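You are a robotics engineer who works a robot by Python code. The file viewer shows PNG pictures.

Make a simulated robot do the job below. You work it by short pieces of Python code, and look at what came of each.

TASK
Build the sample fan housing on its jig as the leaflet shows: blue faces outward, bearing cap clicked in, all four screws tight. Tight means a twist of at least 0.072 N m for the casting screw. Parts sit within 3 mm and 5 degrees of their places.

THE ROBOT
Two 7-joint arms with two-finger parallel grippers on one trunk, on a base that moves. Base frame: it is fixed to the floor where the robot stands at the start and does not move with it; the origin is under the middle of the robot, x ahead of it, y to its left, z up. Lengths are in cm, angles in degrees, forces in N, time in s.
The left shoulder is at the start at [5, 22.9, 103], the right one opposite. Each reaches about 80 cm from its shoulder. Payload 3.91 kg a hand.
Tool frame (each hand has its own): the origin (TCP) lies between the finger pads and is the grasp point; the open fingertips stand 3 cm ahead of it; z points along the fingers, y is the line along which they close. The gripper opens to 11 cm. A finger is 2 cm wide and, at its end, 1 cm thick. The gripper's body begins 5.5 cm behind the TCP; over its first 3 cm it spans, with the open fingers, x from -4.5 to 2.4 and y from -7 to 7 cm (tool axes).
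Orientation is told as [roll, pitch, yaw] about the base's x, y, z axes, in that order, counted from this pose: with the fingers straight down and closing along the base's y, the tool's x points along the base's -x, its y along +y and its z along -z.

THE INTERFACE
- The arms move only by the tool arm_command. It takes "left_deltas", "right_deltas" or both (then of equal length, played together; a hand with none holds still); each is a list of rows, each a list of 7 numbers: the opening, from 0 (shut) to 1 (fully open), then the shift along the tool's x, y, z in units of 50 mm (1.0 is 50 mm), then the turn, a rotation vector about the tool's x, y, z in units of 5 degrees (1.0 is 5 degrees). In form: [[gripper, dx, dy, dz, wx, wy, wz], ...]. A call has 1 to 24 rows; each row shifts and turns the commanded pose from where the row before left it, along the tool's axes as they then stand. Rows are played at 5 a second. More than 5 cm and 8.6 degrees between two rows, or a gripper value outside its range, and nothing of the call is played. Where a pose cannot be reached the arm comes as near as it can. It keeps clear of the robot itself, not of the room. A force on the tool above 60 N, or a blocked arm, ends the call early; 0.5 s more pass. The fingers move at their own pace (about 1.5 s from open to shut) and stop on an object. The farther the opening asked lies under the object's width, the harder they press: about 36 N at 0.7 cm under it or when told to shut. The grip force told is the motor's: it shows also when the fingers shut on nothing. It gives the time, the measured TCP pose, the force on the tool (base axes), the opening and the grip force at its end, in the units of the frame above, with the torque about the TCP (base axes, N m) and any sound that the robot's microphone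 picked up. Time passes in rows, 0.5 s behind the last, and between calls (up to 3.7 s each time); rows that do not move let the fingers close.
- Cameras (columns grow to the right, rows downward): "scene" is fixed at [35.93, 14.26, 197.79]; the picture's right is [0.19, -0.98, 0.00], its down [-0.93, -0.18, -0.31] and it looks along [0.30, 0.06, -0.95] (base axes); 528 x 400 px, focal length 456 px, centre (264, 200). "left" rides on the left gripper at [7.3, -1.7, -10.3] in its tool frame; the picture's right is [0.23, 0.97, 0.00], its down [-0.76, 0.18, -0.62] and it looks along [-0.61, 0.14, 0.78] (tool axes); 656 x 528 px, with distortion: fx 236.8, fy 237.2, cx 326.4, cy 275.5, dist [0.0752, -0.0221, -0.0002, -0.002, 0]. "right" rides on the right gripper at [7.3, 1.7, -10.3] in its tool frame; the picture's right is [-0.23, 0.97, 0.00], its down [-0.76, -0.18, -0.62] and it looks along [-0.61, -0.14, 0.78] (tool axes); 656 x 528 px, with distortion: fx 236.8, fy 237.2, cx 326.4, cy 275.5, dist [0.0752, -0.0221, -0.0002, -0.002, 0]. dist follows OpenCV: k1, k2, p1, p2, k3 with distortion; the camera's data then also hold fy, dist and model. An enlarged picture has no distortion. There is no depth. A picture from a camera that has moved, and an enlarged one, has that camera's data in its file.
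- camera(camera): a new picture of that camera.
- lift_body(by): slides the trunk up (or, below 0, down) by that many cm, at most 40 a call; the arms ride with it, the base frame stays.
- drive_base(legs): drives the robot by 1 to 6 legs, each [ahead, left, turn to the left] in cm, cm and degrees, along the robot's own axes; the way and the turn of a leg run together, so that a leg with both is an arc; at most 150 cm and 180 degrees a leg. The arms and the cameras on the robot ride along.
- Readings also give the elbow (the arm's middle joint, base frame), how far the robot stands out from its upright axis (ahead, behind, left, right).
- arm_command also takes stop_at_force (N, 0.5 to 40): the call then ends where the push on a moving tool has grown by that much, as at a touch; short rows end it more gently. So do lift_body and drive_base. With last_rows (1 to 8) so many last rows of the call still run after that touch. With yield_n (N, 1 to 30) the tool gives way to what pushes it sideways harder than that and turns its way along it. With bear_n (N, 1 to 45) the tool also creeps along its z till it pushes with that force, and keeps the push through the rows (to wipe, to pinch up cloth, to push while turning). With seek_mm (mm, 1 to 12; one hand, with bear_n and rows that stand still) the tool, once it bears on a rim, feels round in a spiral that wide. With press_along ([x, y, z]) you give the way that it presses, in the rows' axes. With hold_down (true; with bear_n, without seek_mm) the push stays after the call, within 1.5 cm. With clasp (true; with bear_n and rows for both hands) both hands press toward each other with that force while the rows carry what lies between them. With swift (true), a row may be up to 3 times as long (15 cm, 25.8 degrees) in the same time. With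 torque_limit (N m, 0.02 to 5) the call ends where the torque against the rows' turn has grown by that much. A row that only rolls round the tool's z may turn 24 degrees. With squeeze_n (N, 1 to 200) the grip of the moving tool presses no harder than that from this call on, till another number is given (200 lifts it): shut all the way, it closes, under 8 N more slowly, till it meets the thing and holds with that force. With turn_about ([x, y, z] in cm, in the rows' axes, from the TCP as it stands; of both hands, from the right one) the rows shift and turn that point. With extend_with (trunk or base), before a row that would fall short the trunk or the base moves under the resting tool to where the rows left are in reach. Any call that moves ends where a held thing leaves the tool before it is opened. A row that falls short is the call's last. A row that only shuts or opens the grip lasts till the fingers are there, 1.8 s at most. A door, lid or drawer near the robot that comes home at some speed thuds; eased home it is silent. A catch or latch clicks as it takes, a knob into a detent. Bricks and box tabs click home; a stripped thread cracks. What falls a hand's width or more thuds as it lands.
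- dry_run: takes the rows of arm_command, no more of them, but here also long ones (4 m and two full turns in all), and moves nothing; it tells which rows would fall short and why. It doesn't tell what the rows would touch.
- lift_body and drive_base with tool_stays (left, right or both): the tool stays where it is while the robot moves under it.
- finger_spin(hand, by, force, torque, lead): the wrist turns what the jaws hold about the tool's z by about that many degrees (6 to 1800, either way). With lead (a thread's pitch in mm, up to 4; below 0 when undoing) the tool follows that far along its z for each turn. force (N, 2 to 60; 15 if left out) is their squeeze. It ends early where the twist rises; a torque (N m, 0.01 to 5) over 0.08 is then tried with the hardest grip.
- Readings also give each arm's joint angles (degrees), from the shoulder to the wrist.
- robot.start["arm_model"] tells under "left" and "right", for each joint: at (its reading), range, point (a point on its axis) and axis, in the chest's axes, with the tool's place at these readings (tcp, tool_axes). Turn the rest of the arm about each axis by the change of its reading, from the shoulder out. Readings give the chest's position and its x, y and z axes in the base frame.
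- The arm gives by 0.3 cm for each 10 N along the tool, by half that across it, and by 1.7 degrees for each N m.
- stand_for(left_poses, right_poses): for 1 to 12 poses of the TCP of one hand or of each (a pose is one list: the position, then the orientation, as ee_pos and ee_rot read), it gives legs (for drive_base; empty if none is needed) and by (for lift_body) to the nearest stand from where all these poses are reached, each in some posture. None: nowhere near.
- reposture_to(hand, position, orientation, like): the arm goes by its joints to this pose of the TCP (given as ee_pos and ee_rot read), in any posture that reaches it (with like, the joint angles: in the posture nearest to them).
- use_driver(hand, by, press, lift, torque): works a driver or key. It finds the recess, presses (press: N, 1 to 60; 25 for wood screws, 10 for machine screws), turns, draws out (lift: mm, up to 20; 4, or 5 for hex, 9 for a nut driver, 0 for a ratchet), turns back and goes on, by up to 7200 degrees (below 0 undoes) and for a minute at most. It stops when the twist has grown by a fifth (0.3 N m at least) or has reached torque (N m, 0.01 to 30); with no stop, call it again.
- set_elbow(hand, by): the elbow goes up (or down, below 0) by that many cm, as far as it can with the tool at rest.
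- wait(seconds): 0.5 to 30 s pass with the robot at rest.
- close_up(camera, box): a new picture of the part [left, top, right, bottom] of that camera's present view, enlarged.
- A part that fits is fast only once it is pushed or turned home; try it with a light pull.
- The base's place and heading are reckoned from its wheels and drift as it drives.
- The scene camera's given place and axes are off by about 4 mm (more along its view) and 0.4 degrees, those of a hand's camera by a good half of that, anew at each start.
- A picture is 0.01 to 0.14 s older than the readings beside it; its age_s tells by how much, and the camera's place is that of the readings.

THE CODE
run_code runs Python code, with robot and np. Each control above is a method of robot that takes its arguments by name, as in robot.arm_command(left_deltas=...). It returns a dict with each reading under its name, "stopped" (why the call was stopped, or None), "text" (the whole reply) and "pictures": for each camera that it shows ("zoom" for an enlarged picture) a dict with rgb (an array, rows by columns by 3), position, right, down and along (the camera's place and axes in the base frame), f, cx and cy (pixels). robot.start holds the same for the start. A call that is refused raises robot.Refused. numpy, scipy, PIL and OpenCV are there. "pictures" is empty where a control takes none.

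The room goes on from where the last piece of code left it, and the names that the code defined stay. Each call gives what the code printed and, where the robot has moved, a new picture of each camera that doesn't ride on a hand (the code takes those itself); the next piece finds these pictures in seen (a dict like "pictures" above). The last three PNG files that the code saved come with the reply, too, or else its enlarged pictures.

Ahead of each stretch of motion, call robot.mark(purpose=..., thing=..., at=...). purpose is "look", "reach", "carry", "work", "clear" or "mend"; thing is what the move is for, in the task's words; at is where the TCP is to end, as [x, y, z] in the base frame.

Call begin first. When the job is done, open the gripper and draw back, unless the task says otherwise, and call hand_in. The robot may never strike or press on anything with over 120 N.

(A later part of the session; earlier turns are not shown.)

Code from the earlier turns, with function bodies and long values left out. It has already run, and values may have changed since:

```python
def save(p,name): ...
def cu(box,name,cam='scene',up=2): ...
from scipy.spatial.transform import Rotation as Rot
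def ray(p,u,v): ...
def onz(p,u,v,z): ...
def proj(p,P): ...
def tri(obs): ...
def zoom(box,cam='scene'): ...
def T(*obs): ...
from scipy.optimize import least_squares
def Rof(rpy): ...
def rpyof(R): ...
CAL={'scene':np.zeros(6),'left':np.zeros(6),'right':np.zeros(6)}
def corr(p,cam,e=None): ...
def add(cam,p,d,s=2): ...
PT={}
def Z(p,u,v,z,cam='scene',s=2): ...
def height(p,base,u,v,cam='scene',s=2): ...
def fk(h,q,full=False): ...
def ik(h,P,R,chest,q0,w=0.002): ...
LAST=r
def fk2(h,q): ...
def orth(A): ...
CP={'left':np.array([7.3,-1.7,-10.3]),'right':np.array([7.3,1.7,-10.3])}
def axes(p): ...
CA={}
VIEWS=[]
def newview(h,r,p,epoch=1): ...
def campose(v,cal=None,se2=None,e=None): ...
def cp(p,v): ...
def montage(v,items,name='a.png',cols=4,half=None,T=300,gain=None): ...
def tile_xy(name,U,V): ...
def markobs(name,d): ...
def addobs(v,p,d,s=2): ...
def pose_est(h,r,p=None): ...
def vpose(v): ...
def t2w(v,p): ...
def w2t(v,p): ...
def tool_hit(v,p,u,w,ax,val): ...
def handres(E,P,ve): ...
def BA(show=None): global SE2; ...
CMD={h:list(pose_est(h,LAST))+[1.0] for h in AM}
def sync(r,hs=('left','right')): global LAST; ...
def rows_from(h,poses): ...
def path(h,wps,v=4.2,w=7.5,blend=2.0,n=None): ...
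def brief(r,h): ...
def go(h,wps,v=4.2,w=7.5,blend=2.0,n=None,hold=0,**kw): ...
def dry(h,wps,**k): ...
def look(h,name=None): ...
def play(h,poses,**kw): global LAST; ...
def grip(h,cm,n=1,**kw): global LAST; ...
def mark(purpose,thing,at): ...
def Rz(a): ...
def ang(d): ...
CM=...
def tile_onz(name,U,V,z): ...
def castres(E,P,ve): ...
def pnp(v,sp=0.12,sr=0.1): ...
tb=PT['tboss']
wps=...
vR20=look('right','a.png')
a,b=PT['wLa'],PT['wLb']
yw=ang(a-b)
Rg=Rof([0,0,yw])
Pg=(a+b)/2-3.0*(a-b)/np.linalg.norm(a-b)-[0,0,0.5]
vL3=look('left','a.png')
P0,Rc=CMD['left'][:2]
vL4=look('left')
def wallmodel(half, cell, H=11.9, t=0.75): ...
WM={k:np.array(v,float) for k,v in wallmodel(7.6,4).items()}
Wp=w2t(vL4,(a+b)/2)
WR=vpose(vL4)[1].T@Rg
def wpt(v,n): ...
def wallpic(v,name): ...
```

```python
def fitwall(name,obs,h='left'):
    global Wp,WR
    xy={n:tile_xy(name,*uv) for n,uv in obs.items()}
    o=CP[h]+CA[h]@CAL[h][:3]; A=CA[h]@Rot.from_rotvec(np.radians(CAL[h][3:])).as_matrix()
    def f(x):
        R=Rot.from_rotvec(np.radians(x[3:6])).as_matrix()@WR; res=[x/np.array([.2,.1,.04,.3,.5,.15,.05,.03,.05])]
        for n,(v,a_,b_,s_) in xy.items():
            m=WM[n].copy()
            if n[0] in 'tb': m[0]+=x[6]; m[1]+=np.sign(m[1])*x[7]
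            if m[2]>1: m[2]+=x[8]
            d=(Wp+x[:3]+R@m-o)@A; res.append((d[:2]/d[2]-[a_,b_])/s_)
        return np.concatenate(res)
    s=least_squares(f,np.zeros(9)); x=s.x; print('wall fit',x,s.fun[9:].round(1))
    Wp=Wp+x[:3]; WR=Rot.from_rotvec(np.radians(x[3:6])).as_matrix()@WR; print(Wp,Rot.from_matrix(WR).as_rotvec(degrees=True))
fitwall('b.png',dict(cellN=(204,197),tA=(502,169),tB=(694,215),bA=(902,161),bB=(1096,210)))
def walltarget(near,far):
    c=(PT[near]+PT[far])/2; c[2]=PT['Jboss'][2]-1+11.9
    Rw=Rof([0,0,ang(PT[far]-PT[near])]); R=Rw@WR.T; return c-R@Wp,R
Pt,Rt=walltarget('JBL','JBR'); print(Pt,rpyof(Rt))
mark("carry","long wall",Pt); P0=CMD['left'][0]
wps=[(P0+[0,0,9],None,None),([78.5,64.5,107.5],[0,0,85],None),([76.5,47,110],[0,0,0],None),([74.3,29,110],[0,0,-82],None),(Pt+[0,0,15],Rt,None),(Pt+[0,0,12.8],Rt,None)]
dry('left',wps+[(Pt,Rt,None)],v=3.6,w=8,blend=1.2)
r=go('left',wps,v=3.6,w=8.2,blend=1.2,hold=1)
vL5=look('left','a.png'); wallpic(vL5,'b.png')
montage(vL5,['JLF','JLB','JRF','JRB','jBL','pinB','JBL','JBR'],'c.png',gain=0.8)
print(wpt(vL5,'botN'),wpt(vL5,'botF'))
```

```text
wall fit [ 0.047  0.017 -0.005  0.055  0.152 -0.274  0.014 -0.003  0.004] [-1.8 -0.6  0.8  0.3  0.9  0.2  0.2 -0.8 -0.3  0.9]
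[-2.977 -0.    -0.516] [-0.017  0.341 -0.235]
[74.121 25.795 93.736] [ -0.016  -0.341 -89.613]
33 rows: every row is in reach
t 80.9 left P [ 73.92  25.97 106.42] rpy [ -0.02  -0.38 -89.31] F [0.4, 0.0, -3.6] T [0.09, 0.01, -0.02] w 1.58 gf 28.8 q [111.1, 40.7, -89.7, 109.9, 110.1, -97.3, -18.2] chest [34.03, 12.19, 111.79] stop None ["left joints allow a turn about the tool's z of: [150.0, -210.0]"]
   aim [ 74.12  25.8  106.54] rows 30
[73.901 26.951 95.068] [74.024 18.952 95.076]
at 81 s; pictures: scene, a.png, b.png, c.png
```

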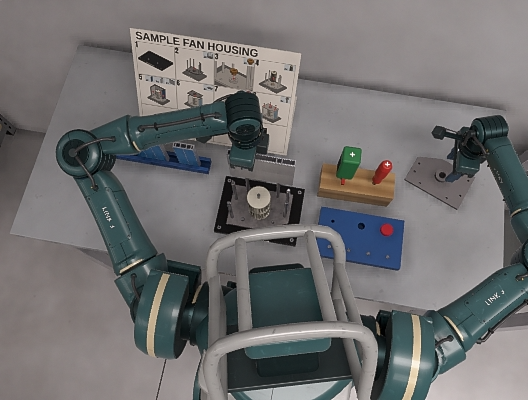

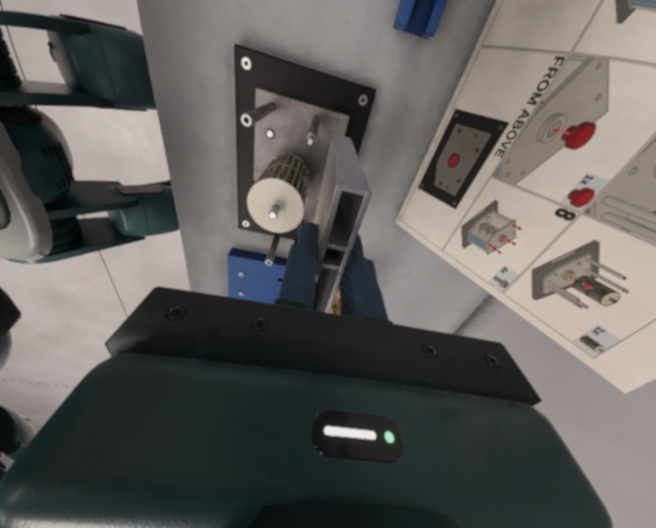

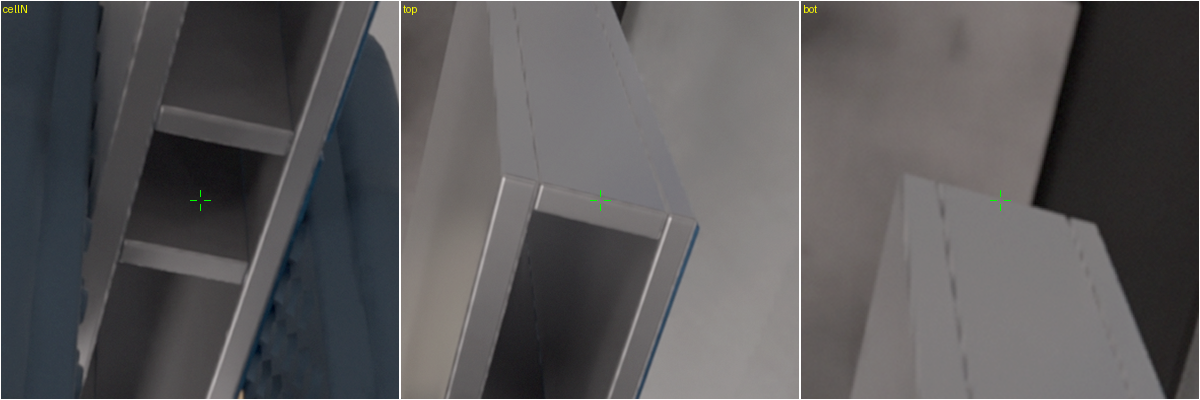

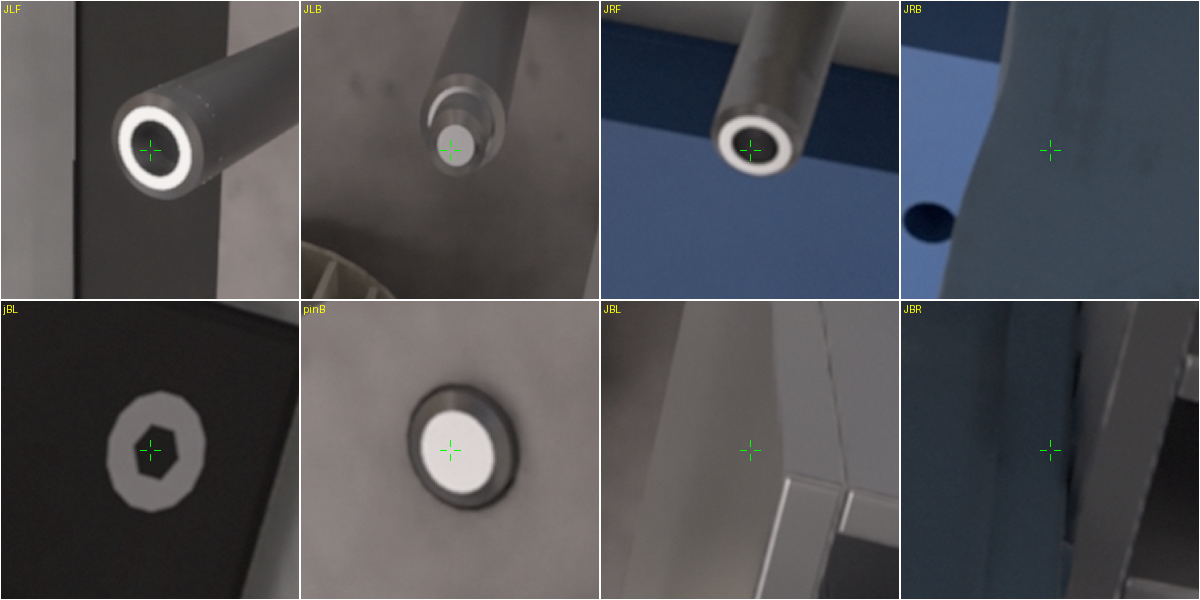

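```python
markobs('c.png',dict(JLF=(154.5,148),JLB=(455.5,145.5),JRF=(755,145),jBL=(156,452),pinB=(457.5,451.5)))
BA(['JBL','JBR']); pnp(vL5)
print(wpt(vL5,'botN'),wpt(vL5,'botF'),rpyof(vpose(vL5)[1]@WR))
montage(0,[('bN',wpt(vL5,(7.62,-0.75,11.9))),('bF',wpt(vL5,(-7.62,-0.75,11.9))),('cellF',wpt(vL5,'cellF')),'JBR'],'a.png')
```

```text
cost 61.6 n 199 {'scene': array([-0.157,  0.187, -0.39 ,  0.279, -0.402, -0.094]), 'left': array([-0.098, -0.091, -0.555, -0.011, -0.167, -0.274]), 'right': array([ 0.062, -0.047,  0.543, -0.147,  0.097, -0.044])} [-0.484 -0.197 -0.002] sd [0.011 0.036 0.044 0.041 0.032 0.03  0.01  0.036 0.042 0.035 0.032 0.026]
outliers []
JBL [74.103 26.824 94.356] [0.03 0.02 0.06]
JBR [74.191 18.825 94.353] [0.03 0.02 0.06]
pnp [-0.015 -0.027  0.044  0.044  0.064 -0.003] [ 0.5 -0.1 -0.3  0.3  0.1  0.4 -0.3 -0.  -0.  -0.6]
[73.874 26.932 95.113] [73.996 18.933 95.114] [ -0.076  -0.01  -89.125]
at 81 s; pictures: a.png
```

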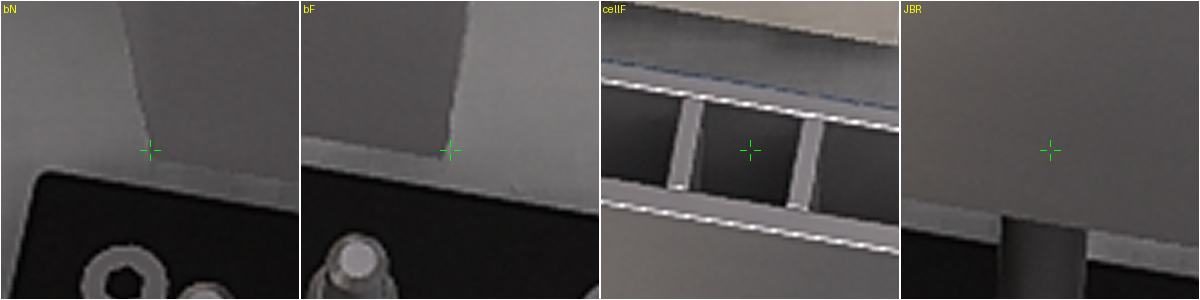

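```python
def wall_down(v,near,far,extra=(0,0,0),force=8):
    Pt,Rt=walltarget(near,far); P,R=vpose(v); P0,R0_=CMD['left'][:2]
    Pe=P0+(Pt-P)+extra; Re=Rt@R.T@R0_; h=P0[2]-Pe[2]; print('shift',Pe-P0,Rot.from_matrix(Rt@R.T).as_rotvec(degrees=True))
    zs=[h-0.08,h-0.2,h-0.4,h-0.7,h-1.1]+list(np.linspace(h-1.6,0.5,10))+[0.15,-0.1]
    return play('left',[(Pe+[0,0,z],Re,0) for z in zs],stop_at_force=force)
r=wall_down(vL5,'JBL','JBR',(0.03,0,0))
vL6=look('left','a.png'); wallpic(vL6,'b.png'); print(wpt(vL6,'cellN'),wpt(vL6,'botN'),wpt(vL6,'botF'))
```

```text
shift [  0.24   -0.111 -12.757] [ 0.011 -0.075 -0.249]
t 82.8 left P [ 74.44  25.82 105.68] rpy [ -0.    -0.2  -89.84] F [1.6, 0.8, -3.0] T [0.1, -0.01, -0.03] w 1.58 gf 29.0 q [110.0, 40.2, -89.9, 109.3, 108.9, -96.9, -19.1] chest [34.02, 12.19, 111.78] stop stopped in row 7 (left hand): the force on the tool changed by as much as was asked; the commanded pose now lies on the row's line, as far along as the tool got ["left joints allow a turn about the tool's z of: [150.0, -210.0]", "stopped in row 7 (left hand): the force on the tool changed by as much as was asked; the commanded pose now lies on the row's line, as far along as the tool got"]
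   aim [74.36 25.68 93.68] rows 17
[ 74.41   26.812 106.223] [74.409 26.841 94.323] [74.456 18.841 94.303]
at 83 s; pictures: scene, a.png, b.png
```

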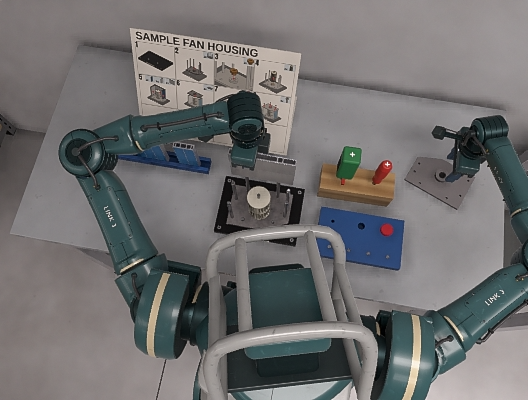

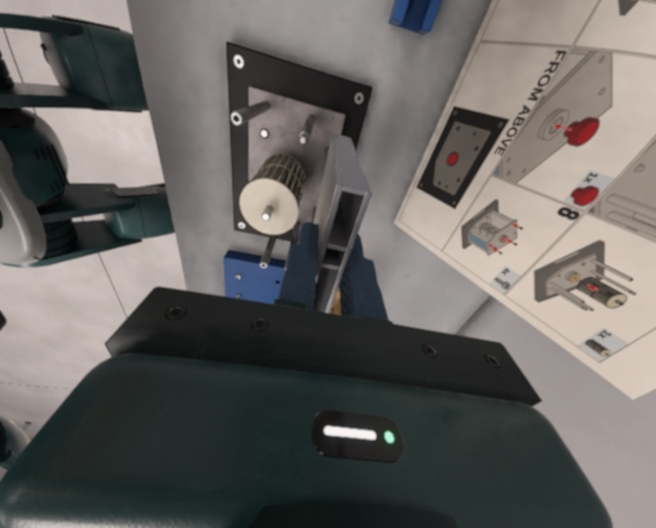

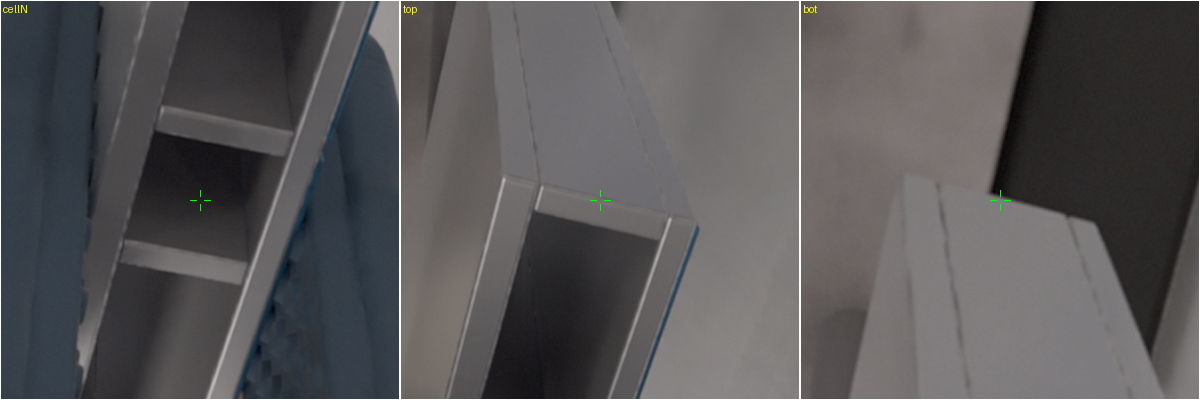

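```python
Pt,Rt=walltarget('JBL','JBR'); P,R=vpose(vL6); CMD['left'][:2]=P,R; Pe=Pt+[0.02,0,0]; h=P[2]-Pe[2]; print(Pe-P)
ps=[(P+(Pe-P)*[.5,.5,0]+[0,0,0.12],Rt,0)]+[(Pe+[0,0,z],Rt,0) for z in [h+0.12,h+0.08,h-0.1,h-0.35,h-0.7]+list(np.linspace(h-1.3,0.5,10))+[0.15,-0.1]]
r=play('left',ps,stop_at_force=8)
vL7=look('left','a.png'); wallpic(vL7,'b.png'); print(wpt(vL7,'cellN'),wpt(vL7,'botN'),wpt(vL7,'botF'))
```

```text
[ -0.281   0.011 -11.965]
t 89.1 left P [74.   25.76 93.8 ] rpy [ -0.02  -0.27 -89.39] F [-1.1, -0.4, 0.3] T [0.21, 0.04, 0.01] w 1.58 gf 28.6 q [97.6, 41.8, -97.3, 115.4, 94.3, -85.4, -15.8] chest [33.97, 12.17, 111.99] stop None ["left joints allow a turn about the tool's z of: [150.0, -190.0]"]
   aim [74.15 25.8  93.62] rows 18
[73.983 26.771 94.327] [73.98  26.79  82.427] [74.097 18.791 82.414]
at 89 s; pictures: scene, a.png, b.png
```

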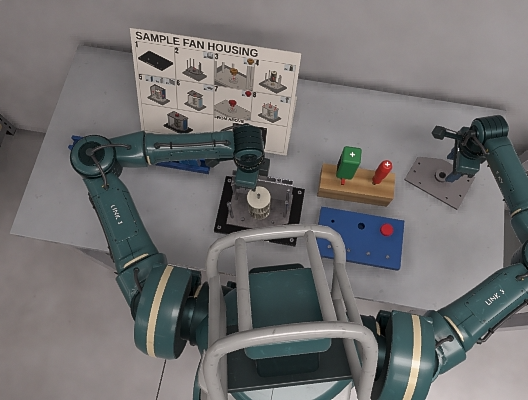

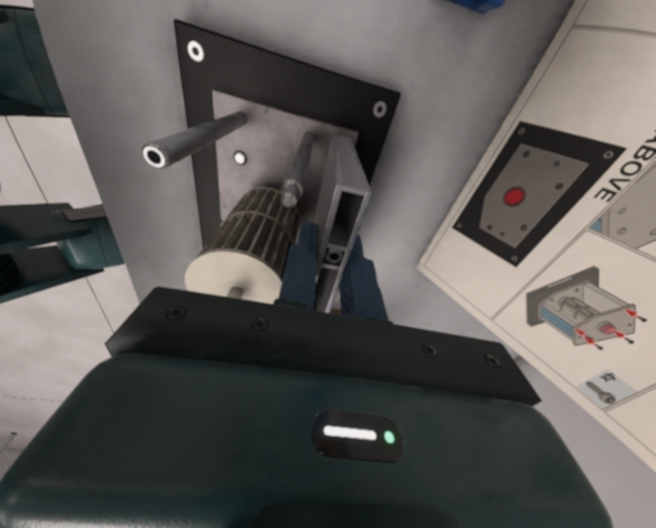

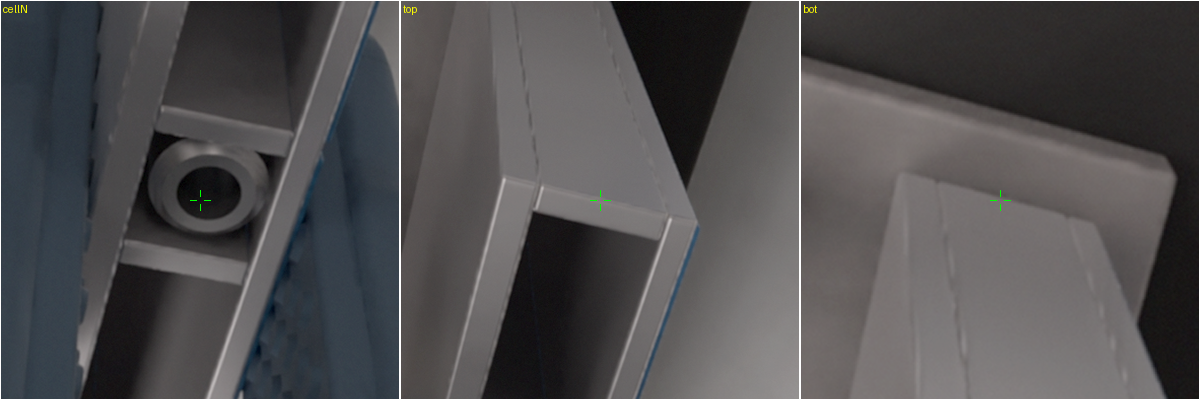

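```python
P0=CMD['left'][0]; mark("clear","long wall",P0+[0,0,7])
r=grip('left',2.4)
a,b=PT['wSa'],PT['wSb']; Rg=Rof([0,0,ang(b-a)]); Pg=(a+b)/2-[0,0,0.5]; print(Pg,rpyof(Rg))
mark("reach","short wall",Pg)
r=go('left',[(P0+[0,0,7.5],None,2.4),([76.5,35,102],Rg,3.0),(Pg+[0,0,8],Rg,3.4),(Pg,Rg,3.2)],v=3.4,blend=1.4,hold=1)
vL8=look('left','a.png')
montage(vL8,['wSa','wSb'],'b.png',gain=0.8,cols=2)
SZ=cu([215,160,305,228],'c.png')
```

```text
t 89.7 left P [74.02 25.76 93.72] rpy [ -0.01  -0.29 -89.36] F [-0.3, -0.2, -0.1] T [-0.01, -0.02, 0.0] w 2.39 gf 0.1 q [97.5, 41.8, -97.3, 115.3, 94.2, -85.3, -15.8] chest [33.97, 12.18, 111.98] stop None ["left joints allow a turn about the tool's z of: [150.0, -190.0]"]
[79.535 44.458 91.787] [  0.      0.    -88.697]
t 92.8 left P [79.33 44.38 91.72] rpy [ -0.06  -0.1  -88.5 ] F [-0.3, -0.2, 0.5] T [0.0, 0.0, 0.02] w 3.38 gf 0.1 q [97.3, 63.5, -101.0, 102.6, 92.4, -85.0, -49.3] chest [33.98, 12.22, 111.74] stop None ["left joints allow a turn about the tool's z of: [120.0, -220.0]"]
   aim [79.54 44.46 91.79] rows 14
at 93 s; pictures: scene, a.png, b.png, c.png
```

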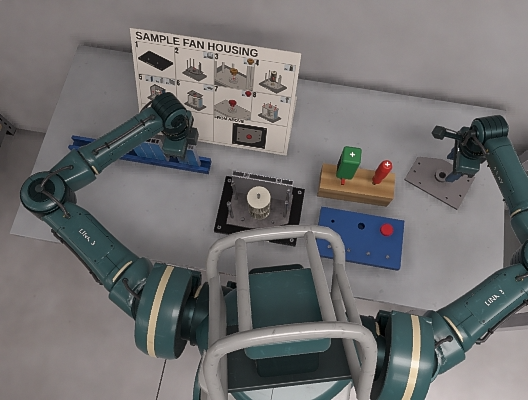

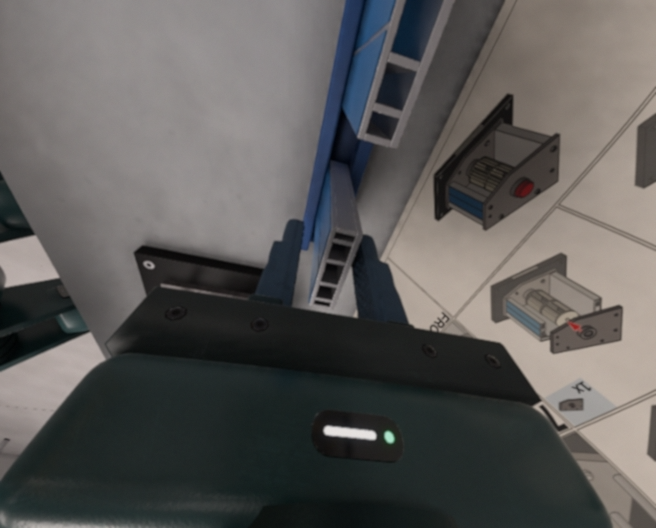

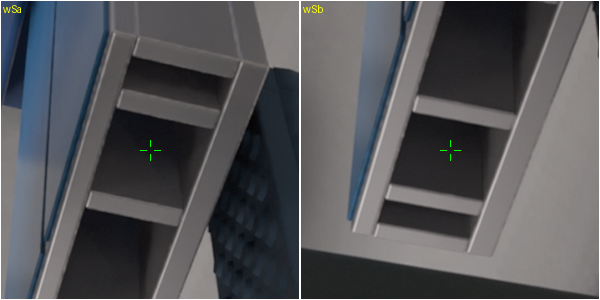

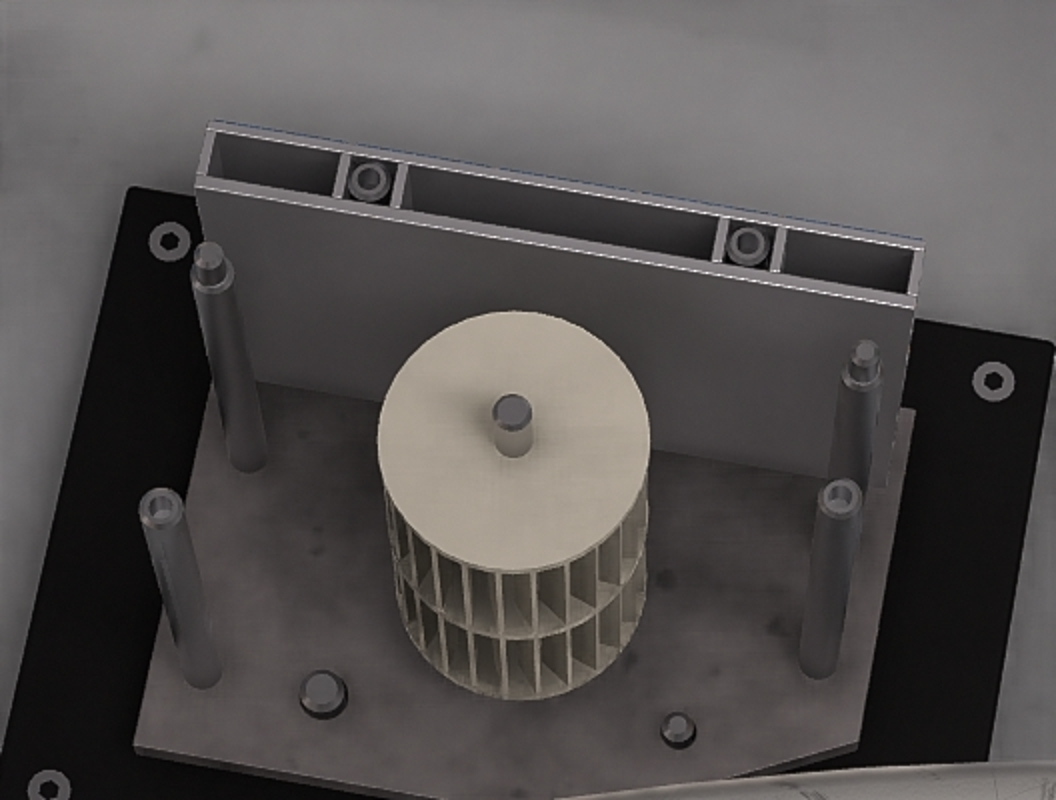

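```python
markobs('b.png',dict(wSa=(150.5,161),wSb=(449,158.5)))
BA(['wSa','wSb','wMa','wMb'])
P0,Rc=CMD['left'][:2]; Rc=Rz(-0.15)@Rc
r=play('left',[(P0+[0.14,0.02,0],Rc,2.4/11),(P0+[0.14,0.02,0],Rc,0)])
vL9=look('left'); a,b=PT['wSa'],PT['wSb']
WM={k:np.array(v,float) for k,v in wallmodel(2.7,1.4).items()}
Wp=w2t(vL9,(a+b)/2); Wp[1]=0; WR=Rot.from_rotvec(Rot.from_matrix(vpose(vL9)[1].T@Rg).as_rotvec()*[0,1,0]).as_matrix(); print(Wp,Rot.from_matrix(WR).as_rotvec(degrees=True))
def wallpic(v,name):
    montage(v,[('cellF',wpt(v,'cellF'),1.3),('cellN',wpt(v,'cellN'),1.3),('top',(wpt(v,'tA')+wpt(v,'tB'))/2,1.3),('bot',(wpt(v,'bA')+wpt(v,'bB'))/2,1.3)],name,cols=4,T=300,gain=0.7)
wallpic(vL9,'b.png')
```

```text
cost 63.1 n 201 {'scene': array([-0.166,  0.195, -0.376,  0.284, -0.396, -0.084]), 'left': array([-0.099, -0.095, -0.558, -0.017, -0.167, -0.265]), 'right': array([ 0.064, -0.049,  0.543, -0.152,  0.09 , -0.037])} [-0.479 -0.19  -0.004] sd [0.011 0.036 0.044 0.04  0.032 0.029 0.01  0.035 0.042 0.035 0.032 0.025]
outliers []
wSa [79.505 45.844 92.342] [0.03 0.03 0.07]
wSb [79.552 43.023 92.338] [0.03 0.03 0.07]
wMa [79.346 57.579 92.34 ] [0.03 0.03 0.07]
wMb [79.442 52.351 92.339] [0.04 0.04 0.07]
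t 93.9 left P [79.62 44.36 91.89] rpy [ -0.05  -0.21 -88.93] F [0.2, -0.3, 0.3] T [0.0, 0.02, -0.03] w 1.57 gf 29.0 q [97.3, 63.1, -100.8, 102.0, 92.6, -85.1, -50.0] chest [33.97, 12.22, 111.74] stop None ["left joints allow a turn about the tool's z of: [120.0, -220.0]"]
   aim [79.68 44.48 91.79] rows 2
[ 0.092  0.    -0.46 ] [-0.     0.152 -0.   ]
at 94 s; pictures: scene, b.png
```

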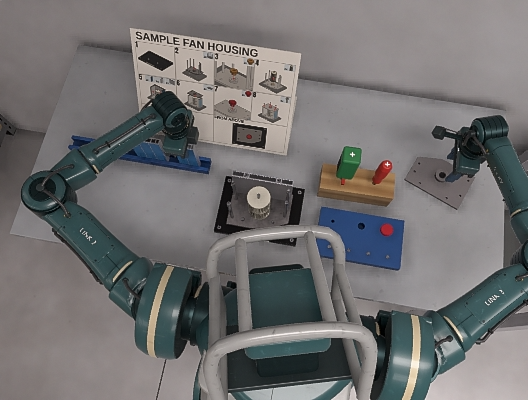

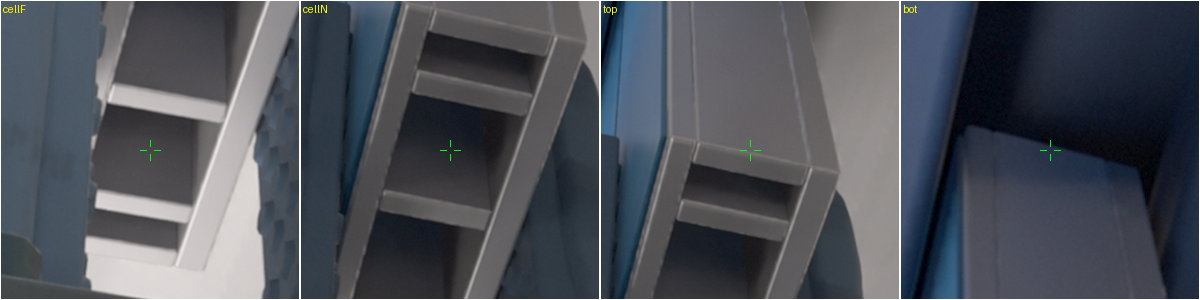

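```python
fitwall('b.png',dict(cellF=(151,157),cellN=(453,154),tA=(669,138),tB=(838,172),bA=(965,125),bB=(1139,168)))
Pt,Rt=walltarget('JRF','JRB'); print(Pt,rpyof(Rt))
CMD['left'][:2]=vpose(vL9)
mark("carry","short wall",Pt); P0=CMD['left'][0]
wps=[(P0+[0,0,8],None,None),([78.5,42,107],[0,0,-80],None),([75.5,32,111.5],[0,0,-50],None),([71,18,111.5],[0,0,-5],None),(Pt+[0,0,15.3],Rt,None)]
dry('left',wps+[(Pt,Rt,None)],v=3.6,w=8,blend=1.2)
r=go('left',wps,v=3.6,w=8,blend=1.2)
r=go('left',[(Pt+[0,0,13.7],Rt,None)],v=0.8)
vL10=look('left','a.png'); wallpic(vL10,'b.png')
montage(vL10,['JLF','JLB','JBL','JBR','pinS','pinB','jFR','jBR'],'c.png',gain=0.8)
print(wpt(vL10,'botN'),wpt(vL10,'botF'),PT['JRF'],PT['JRB'])
```

```text
wall fit [-0.024  0.03  -0.041  0.114  0.262  0.05   0.011  0.015 -0.002] [ 1.1 -1.2 -0.   1.3 -1.  -1.2 -0.   0.8  0.9 -0.3 -0.9  0.4]
[ 0.069  0.03  -0.5  ] [0.114 0.414 0.05 ]
[70.591 15.953 93.757] [ 0.114 -0.414  0.706]
22 rows: every row is in reach
t 98.0 left P [ 70.52  15.92 108.92] rpy [ 0.19 -0.29  0.92] F [0.0, -0.2, -0.9] T [0.01, 0.01, -0.01] w 1.57 gf 28.8 q [122.9, 23.2, -96.6, 105.9, 120.5, -88.7, 82.0] chest [34.05, 12.2, 111.97] stop None ["left joints allow a turn about the tool's z of: [260.0, -120.0]"]
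   aim [ 70.59  15.95 109.06] rows 18
t 99.3 left P [ 70.58  15.96 107.3 ] rpy [ 0.19 -0.3   0.79] F [0.4, -0.8, -1.8] T [0.04, 0.03, 0.01] w 1.57 gf 28.5 q [121.3, 23.4, -97.5, 107.3, 118.6, -87.1, 82.5] chest [34.04, 12.21, 111.97] stop None ["left joints allow a turn about the tool's z of: [260.0, -120.0]"]
   aim [ 70.59  15.95 107.46] rows 5
[69.081 15.991 95.908] [71.881 16.028 95.901] [69.125 15.966 94.347] [71.912 15.998 95.507]
at 99 s; pictures: scene, a.png, b.png, c.png
```

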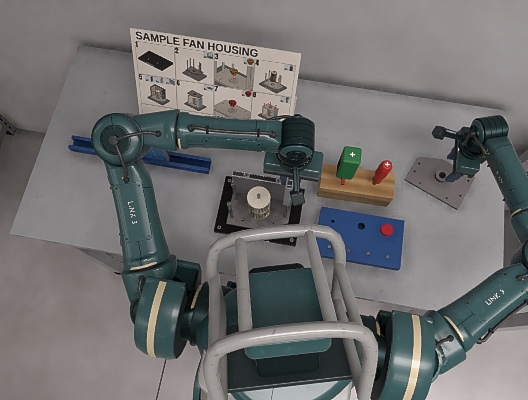

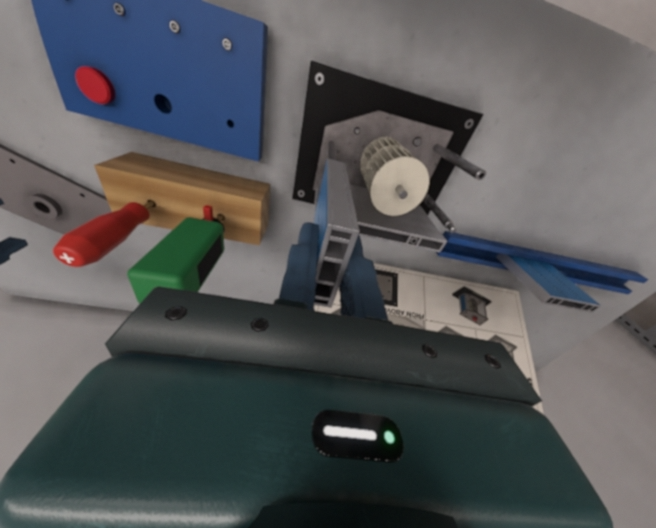

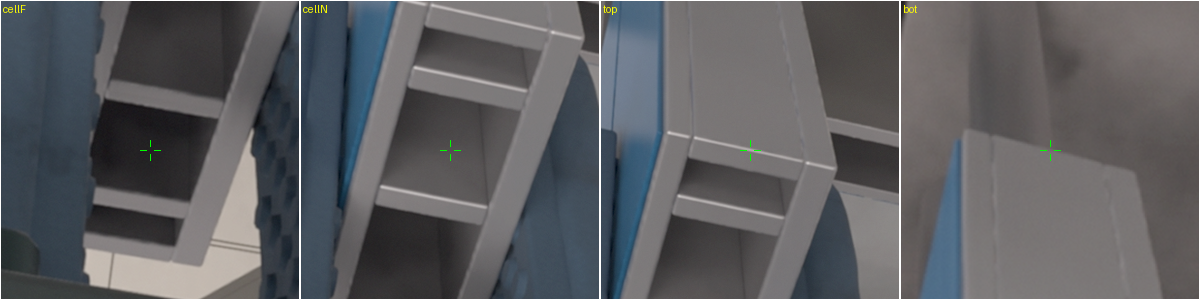

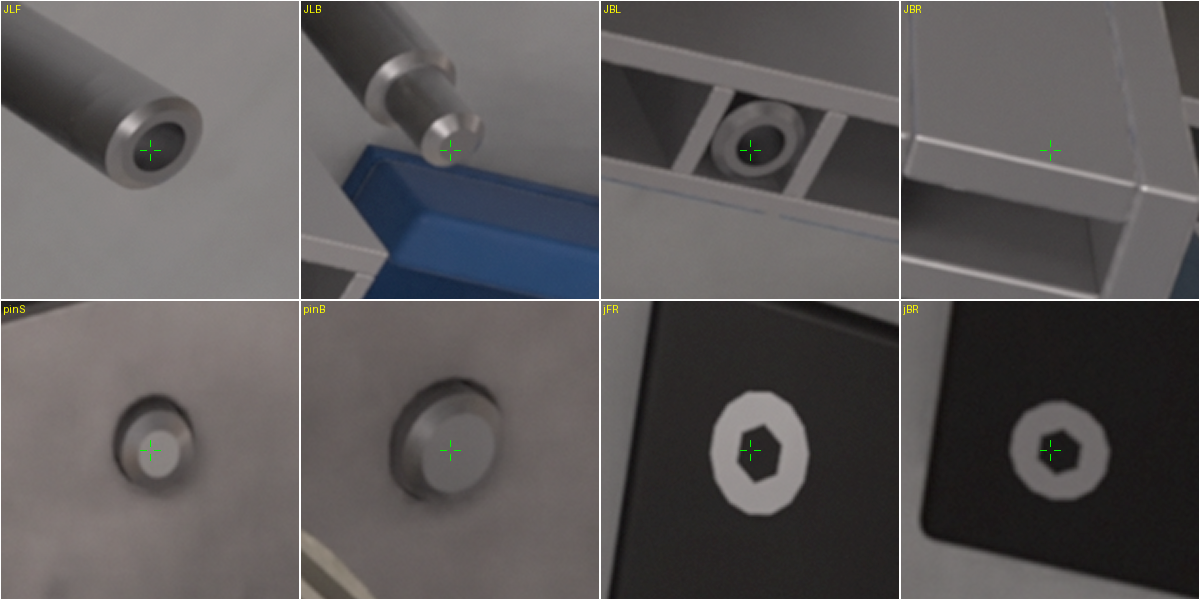

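```python
markobs('c.png',dict(pinS=(158,453.5),pinB=(458.5,453),jFR=(759,453),jBR=(1059.5,451.5)))
pnp(vL10)
def fitcast(xy):
    y0=ang(PT['JBL']-PT['JBR'])-90
    def pts(x): return {n:PT['Jboss']+[x[0],x[1],0]+Rz(y0+x[2])@CM[n] for n in CM}
    def f(x):
        p=pts(x); res=[x/np.array([.15,.15,.6])]
        for n,(v,a_,b_,s_) in xy:
            o,A=campose(v); d=(p[n]-o)@A; res.append((d[:2]/d[2]-[a_,b_])/s_)
        return np.concatenate(res)
    s=least_squares(f,np.zeros(3)); print('casting',s.x,s.fun[3:].round(1))
    for n,p in pts(s.x).items(): PT['K'+n]=p
def txy(name,d): return [(n,tile_xy(name,*uv)) for n,uv in d.items()]
fitcast(txy('c.png',dict(LF=(159.5,147),LB=(457,147),BL=(760,146))))
print(wpt(vL10,'botN'),wpt(vL10,'botF'),PT['KRF'],PT['KRB'])
def wall_down(v,near,far,extra=(0,0,0),force=8):
    Pt,Rt=walltarget(near,far); P,R=vpose(v); P0,R0_=CMD['left'][:2]
    Pe=P0+(Pt-P)+extra; Re=Rt@R.T@R0_; h=P0[2]-Pe[2]; print('shift',Pe-P0,Rot.from_matrix(Rt@R.T).as_rotvec(degrees=True))
    zs=[h-0.12,h-0.35,h-0.65,h-1.0,h-1.35,h-1.7,h-2.1]+list(np.linspace(h-2.6,0.5,10))+[0.15,-0.12]
    return play('left',[(Pe+[0,0,z],Re,0) for z in zs],stop_at_force=force)
r=wall_down(vL10,'KRF','KRB')
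vL11=look('left','a.png'); wallpic(vL11,'b.png'); print(wpt(vL11,'cellN'),wpt(vL11,'botN'),wpt(vL11,'botF'))
```

```text
pnp [-0.011 -0.075  0.011 -0.038 -0.017  0.007] [ 0.4 -0.4 -0.2 -0.   0.   0.2 -0.2  0.3]
casting [-0.069 -0.018 -0.043] [-0.3  0.   1.8 -0.  -1.5  0.2]
[69.073 15.908 95.919] [71.873 15.946 95.913] [69.034 15.947 94.357] [71.834 15.975 95.507]
shift [ -0.062   0.041 -13.559] [-0.036 -0.114 -0.195]
t 105.8 left P [70.64 16.15 93.83] rpy [-0.09 -0.51  0.4 ] F [2.4, -3.0, 2.3] T [-0.07, 0.12, 0.02] w 1.57 gf 28.7 q [109.6, 22.3, -108.8, 114.2, 102.0, -72.8, 88.1] chest [34.04, 12.19, 111.98] stop None ["left joints allow a turn about the tool's z of: [260.0, -110.0]"]
   aim [70.53 15.99 93.78] rows 19
[69.161 16.112 94.324] [69.176 16.068 82.424] [71.976 16.086 82.427]
at 106 s; pictures: scene, a.png, b.png
```

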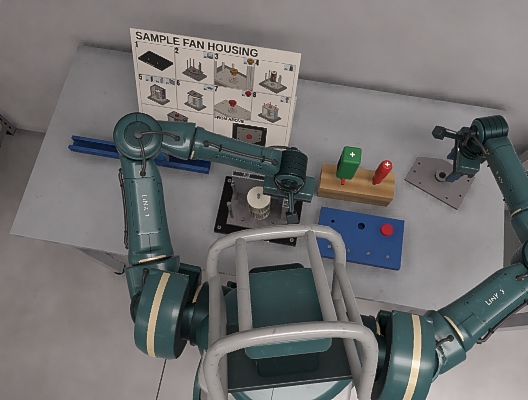

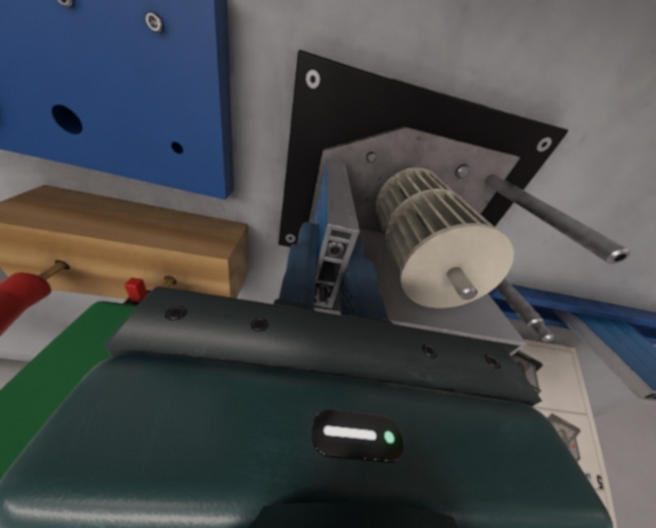

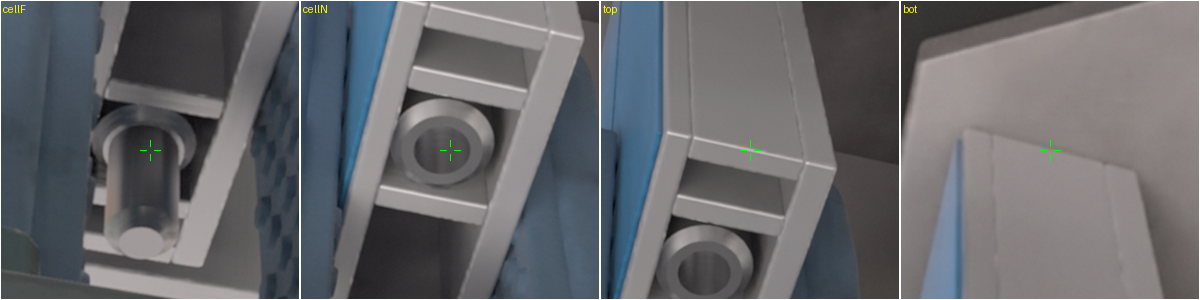

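```python
P0=CMD['left'][0]; mark("clear","short wall",P0+[0,0,8])
r=grip('left',2.8)
CMD['left'][:2]=pose_est('left',r); P0=CMD['left'][0]
a,b=PT['wMa'],PT['wMb']; Rg=Rof([0,0,ang(a-b)]); Pg=(a+b)/2-[0,0,0.5]; print(Pg,rpyof(Rg))
mark("reach","middle wall",Pg)
r=go('left',[(P0+[0,0,9],None,2.8),([75,35,104],[0,0,45],3.2),(Pg+[0,0,8],Rg,3.4),(Pg,Rg,3.2)],v=4,blend=1.5,hold=1)
vL12=look('left')
montage(vL12,['wMa','wMb'],'a.png',gain=0.8,cols=2)
P0,Rc=CMD['left'][:2]
r=play('left',[(P0,Rc,2.4/11),(P0,Rc,0)])
vL13=look('left')
WM={k:np.array(v,float) for k,v in wallmodel(4.2,2.6).items()}
Wp=w2t(vL13,(a+b)/2); Wp[1]=0; WR=Rot.from_rotvec(Rot.from_matrix(vpose(vL13)[1].T@Rg).as_rotvec()*[0,1,0]).as_matrix(); print(Wp,Rot.from_matrix(WR).as_rotvec(degrees=True))
wallpic(vL13,'b.png')
```

```text
t 107.1 left P [70.59 16.18 93.79] rpy [ 0.01 -0.38  0.41] F [0.8, 0.1, 0.0] T [0.02, 0.0, 0.0] w 2.77 gf 0.1 q [109.5, 22.3, -108.8, 114.2, 102.1, -72.9, 88.1] chest [34.04, 12.21, 111.98] stop None ["left joints allow a turn about the tool's z of: [260.0, -110.0]"]
[79.394 54.965 91.84 ] [ 0.     0.    91.056]
t 111.3 left P [79.51 54.94 91.89] rpy [-0.19 -0.19 91.22] F [-0.2, 0.8, -0.7] T [-0.02, 0.02, 0.01] w 3.36 gf 0.0 q [112.5, 70.2, -120.7, 93.1, 96.8, -80.2, 112.1] chest [34.02, 12.17, 112.02] stop None ["left joints allow a turn about the tool's z of: [280.0, -60.0]"]
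   aim [79.39 54.96 91.84] rows 20
t 112.6 left P [79.45 55.01 91.92] rpy [-0.21 -0.22 91.2 ] F [0.4, 0.1, -0.1] T [-0.06, -0.01, 0.05] w 1.58 gf 29.0 q [114.4, 69.9, -123.0, 93.2, 97.4, -79.6, 112.0] chest [33.95, 12.27, 111.95] stop None ["left joints allow a turn about the tool's z of: [280.0, -60.0]"]
   aim [79.39 54.96 91.84] rows 2
[ 0.002  0.    -0.444] [0.    0.235 0.   ]
at 113 s; pictures: scene, a.png, b.png
```

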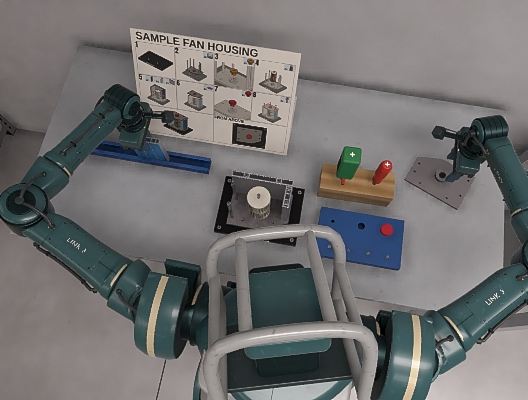

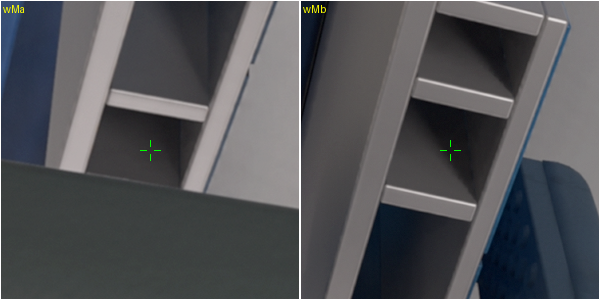

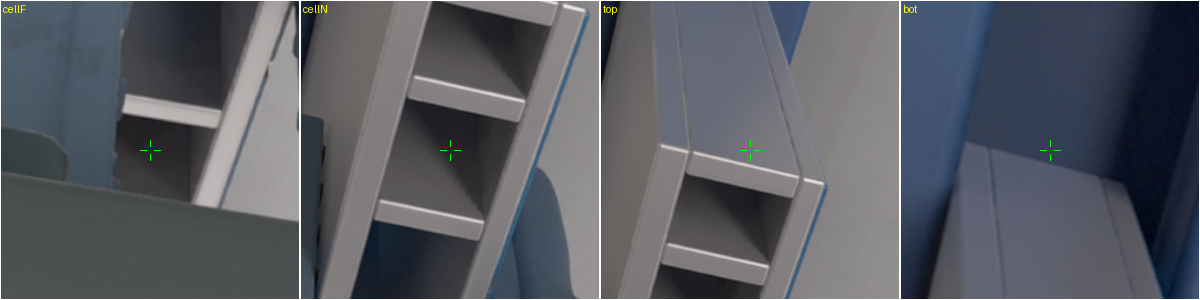

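```python
fitwall('b.png',dict(cellN=(447,162),tA=(659,144),tB=(824,183),bA=(963,141),bB=(1126,184)))
Pt,Rt=walltarget('JLF','JLB'); print(Pt,rpyof(Rt))
CMD['left'][:2]=vpose(vL13)
mark("carry","middle wall",Pt); P0=CMD['left'][0]
wps=[(P0+[0,0,8],None,None),([78,52,106],[0,0,80],None),([74,42,111.5],[0,0,40],None),([69.5,31.5,111.5],[0,0,5],None),(Pt+[0,0,15.3],Rt,None)]
dry('left',wps+[(Pt,Rt,None)],v=3.6,w=8,blend=1.2)
r=go('left',wps,v=3.6,w=8,blend=1.2)
r=go('left',[(Pt+[0,0,13.7],Rt,None)],v=0.8)
vL14=look('left'); wallpic(vL14,'b.png')
montage(vL14,['JRF','JRB','JBL','JBR','pinS','pinB','jFL','jBL'],'c.png',gain=0.8)
print(wpt(vL14,'botN'),wpt(vL14,'botF'),PT['JLF'],PT['JLB'])
```

```text
wall fit [-0.111 -0.015 -0.007 -0.018  0.108 -0.082 -0.015 -0.008  0.01 ] [-1.6 -0.4  1.4  0.4  0.3 -0.1 -0.6 -0.2  0.6  0.3]
[-0.109 -0.015 -0.45 ] [-0.018  0.343 -0.082]
[68.763 29.576 93.806] [-0.018 -0.343  0.535]
22 rows: every row is in reach
t 116.5 left P [ 68.7   29.66 109.22] rpy [-0.41 -0.24  0.69] F [-0.5, 0.5, -1.8] T [-0.01, 0.02, 0.03] w 1.59 gf 29.2 q [128.1, 49.4, -100.6, 119.9, 120.3, -93.7, 70.5] chest [33.96, 12.28, 111.93] stop None ["left joints allow a turn about the tool's z of: [250.0, -120.0]"]
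   aim [ 68.76  29.58 109.11] rows 17
t 117.8 left P [ 68.42  29.55 107.51] rpy [-0.42 -0.22  0.79] F [0.2, -0.2, -1.4] T [0.0, -0.01, 0.0] w 1.59 gf 29.3 q [126.5, 50.0, -101.4, 122.1, 118.4, -91.8, 71.6] chest [33.96, 12.27, 111.93] stop None ["left joints allow a turn about the tool's z of: [250.0, -120.0]"]
   aim [ 68.76  29.58 107.51] rows 5
[65.933 29.397 96.069] [71.133 29.473 96.056] [66.273 29.534 94.358] [71.466 29.59  95.491]
at 118 s; pictures: scene, b.png, c.png
```

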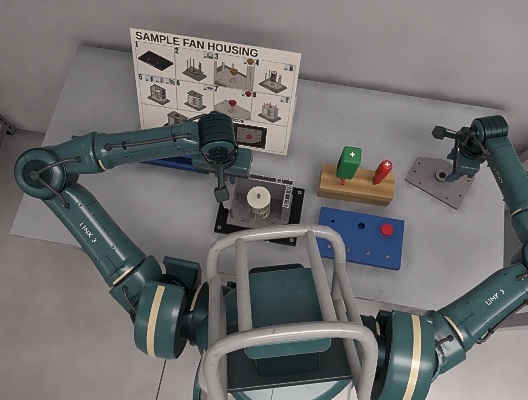

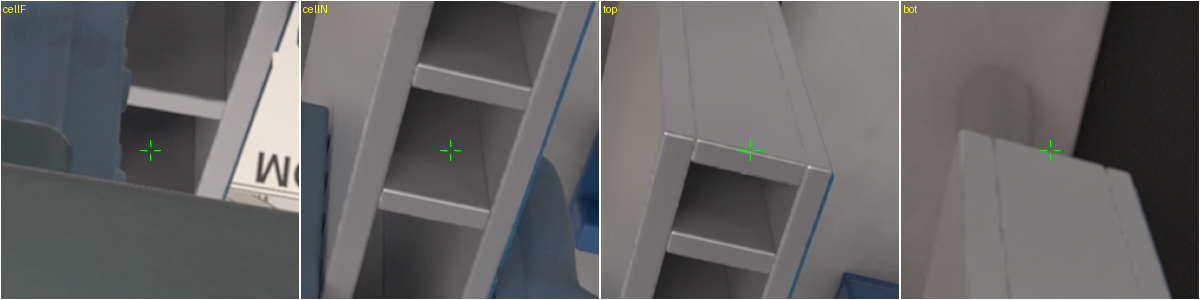

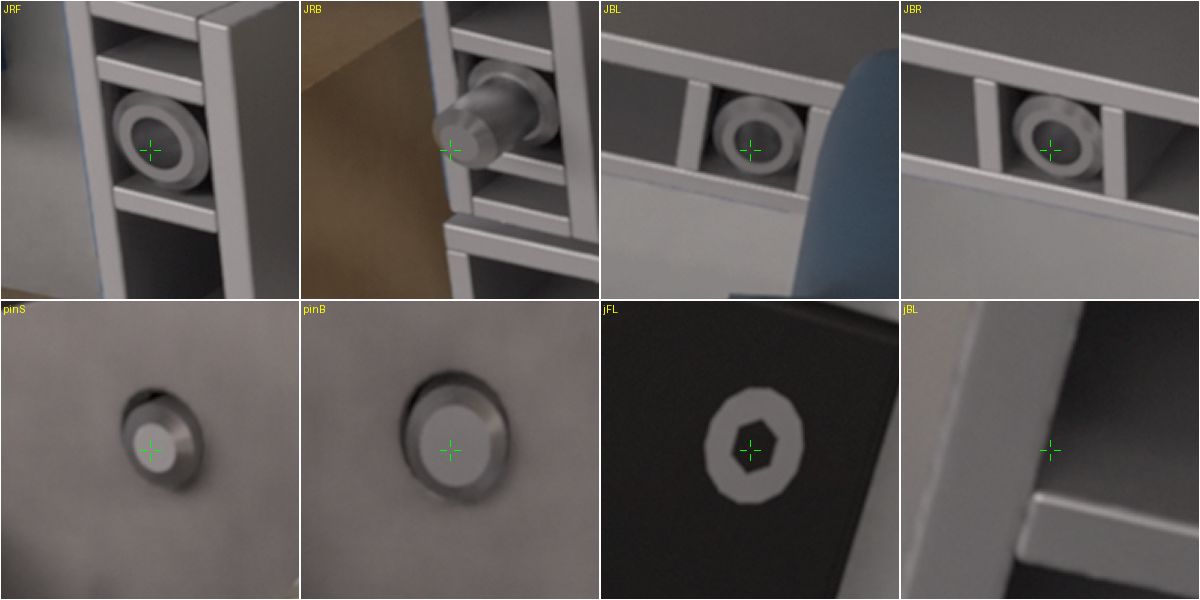

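```python
markobs('c.png',dict(pinS=(154.5,447.5),pinB=(455,446),jFL=(754,445.5)))
pnp(vL14); fitcast(txy('c.png',dict(RF=(156.5,143),RB=(455.5,143),BL=(757.5,139.5),BR=(1056.5,141))))
print(wpt(vL14,'botN'),wpt(vL14,'botF'),PT['KLF'],PT['KLB'])
Pt,Rt=walltarget('KLF','KLB'); P,R=vpose(vL14); P0,R0_=CMD['left'][:2]
Pe=P0+(Pt-P); Re=Rt@R.T@R0_; h=P0[2]-Pe[2]
r=play('left',[(P0+(Pe-P0)*[.6,.6,0]-[0,0,0.1],Re,0),(Pe+[0,0,h-0.25],Re,0),(Pe+[0,0,h-0.5],Re,0),(Pe+[0,0,h-0.9],Re,0),(Pe+[0,0,h-1.2],Re,0)],stop_at_force=6)
vL15=look('left'); VIEWS[vL15]['e']=VIEWS[vL14]['e']*0.6
e1=wpt(vL15,'botN')-PT['KLF']; e2=wpt(vL15,'botF')-PT['KLB']; print(e1,e2)
if not r['stopped'] and max(np.abs(e1[:2]).max(),np.abs(e2[:2]).max())<0.2:
    Pe=Pe-(e1+e2)*[.35,.35,0]
    r=play('left',[(Pe+[0,0,z],Re,0) for z in [h-1.35,h-1.6,h-1.9,h-2.3]+list(np.linspace(h-2.8,0.5,10))+[0.15,-0.12]],stop_at_force=8)
    vL16=look('left','a.png'); wallpic(vL16,'b.png'); print(wpt(vL16,'cellN'),wpt(vL16,'botN'),wpt(vL16,'botF'))
```

```text
pnp [ 0.036 -0.037  0.029 -0.001 -0.009 -0.045] [ 0.1 -0.3 -0.3  0.2  0.2  0.1]
casting [-0.065  0.008  0.161] [-1.2 -1.2  0.5 -0.1  0.4  0.6  0.3  1.2]
[65.971 29.361 96.097] [71.171 29.433 96.086] [66.198 29.536 94.357] [71.378 29.606 95.507]
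t 119.2 left P [ 68.71  29.67 106.31] rpy [ 0.19 -0.6   0.81] F [-0.3, -0.3, -2.6] T [-0.02, 0.02, 0.01] w 1.59 gf 28.9 q [126.4, 49.9, -103.6, 122.9, 116.6, -90.2, 71.6] chest [33.96, 12.27, 111.95] stop None ["left joints allow a turn about the tool's z of: [250.0, -120.0]"]
   aim [ 68.96  29.67 106.31] rows 5
[0.134 0.075 0.529] [ 0.154  0.082 -0.594]
t 125.5 left P [68.66 29.64 93.94] rpy [ 0.2  -0.62  0.71] F [-1.1, -0.2, -2.7] T [0.03, -0.02, 0.04] w 1.59 gf 29.4 q [112.6, 50.1, -112.9, 129.2, 97.3, -77.1, 76.7] chest [33.96, 12.27, 111.94] stop stopped in row 16 (left hand): the force on the tool changed by as much as was asked; the commanded pose now lies on the row's line, as far along as the tool got ["left joints allow a turn about the tool's z of: [250.0, -100.0]", "stopped in row 16 (left hand): the force on the tool changed by as much as was asked; the commanded pose now lies on the row's line, as far along as the tool got"]
   aim [68.86 29.61 93.65] rows 16
[66.209 29.544 94.394] [66.273 29.589 82.494] [71.473 29.662 82.523]
at 125 s; pictures: scene, a.png, b.png
```

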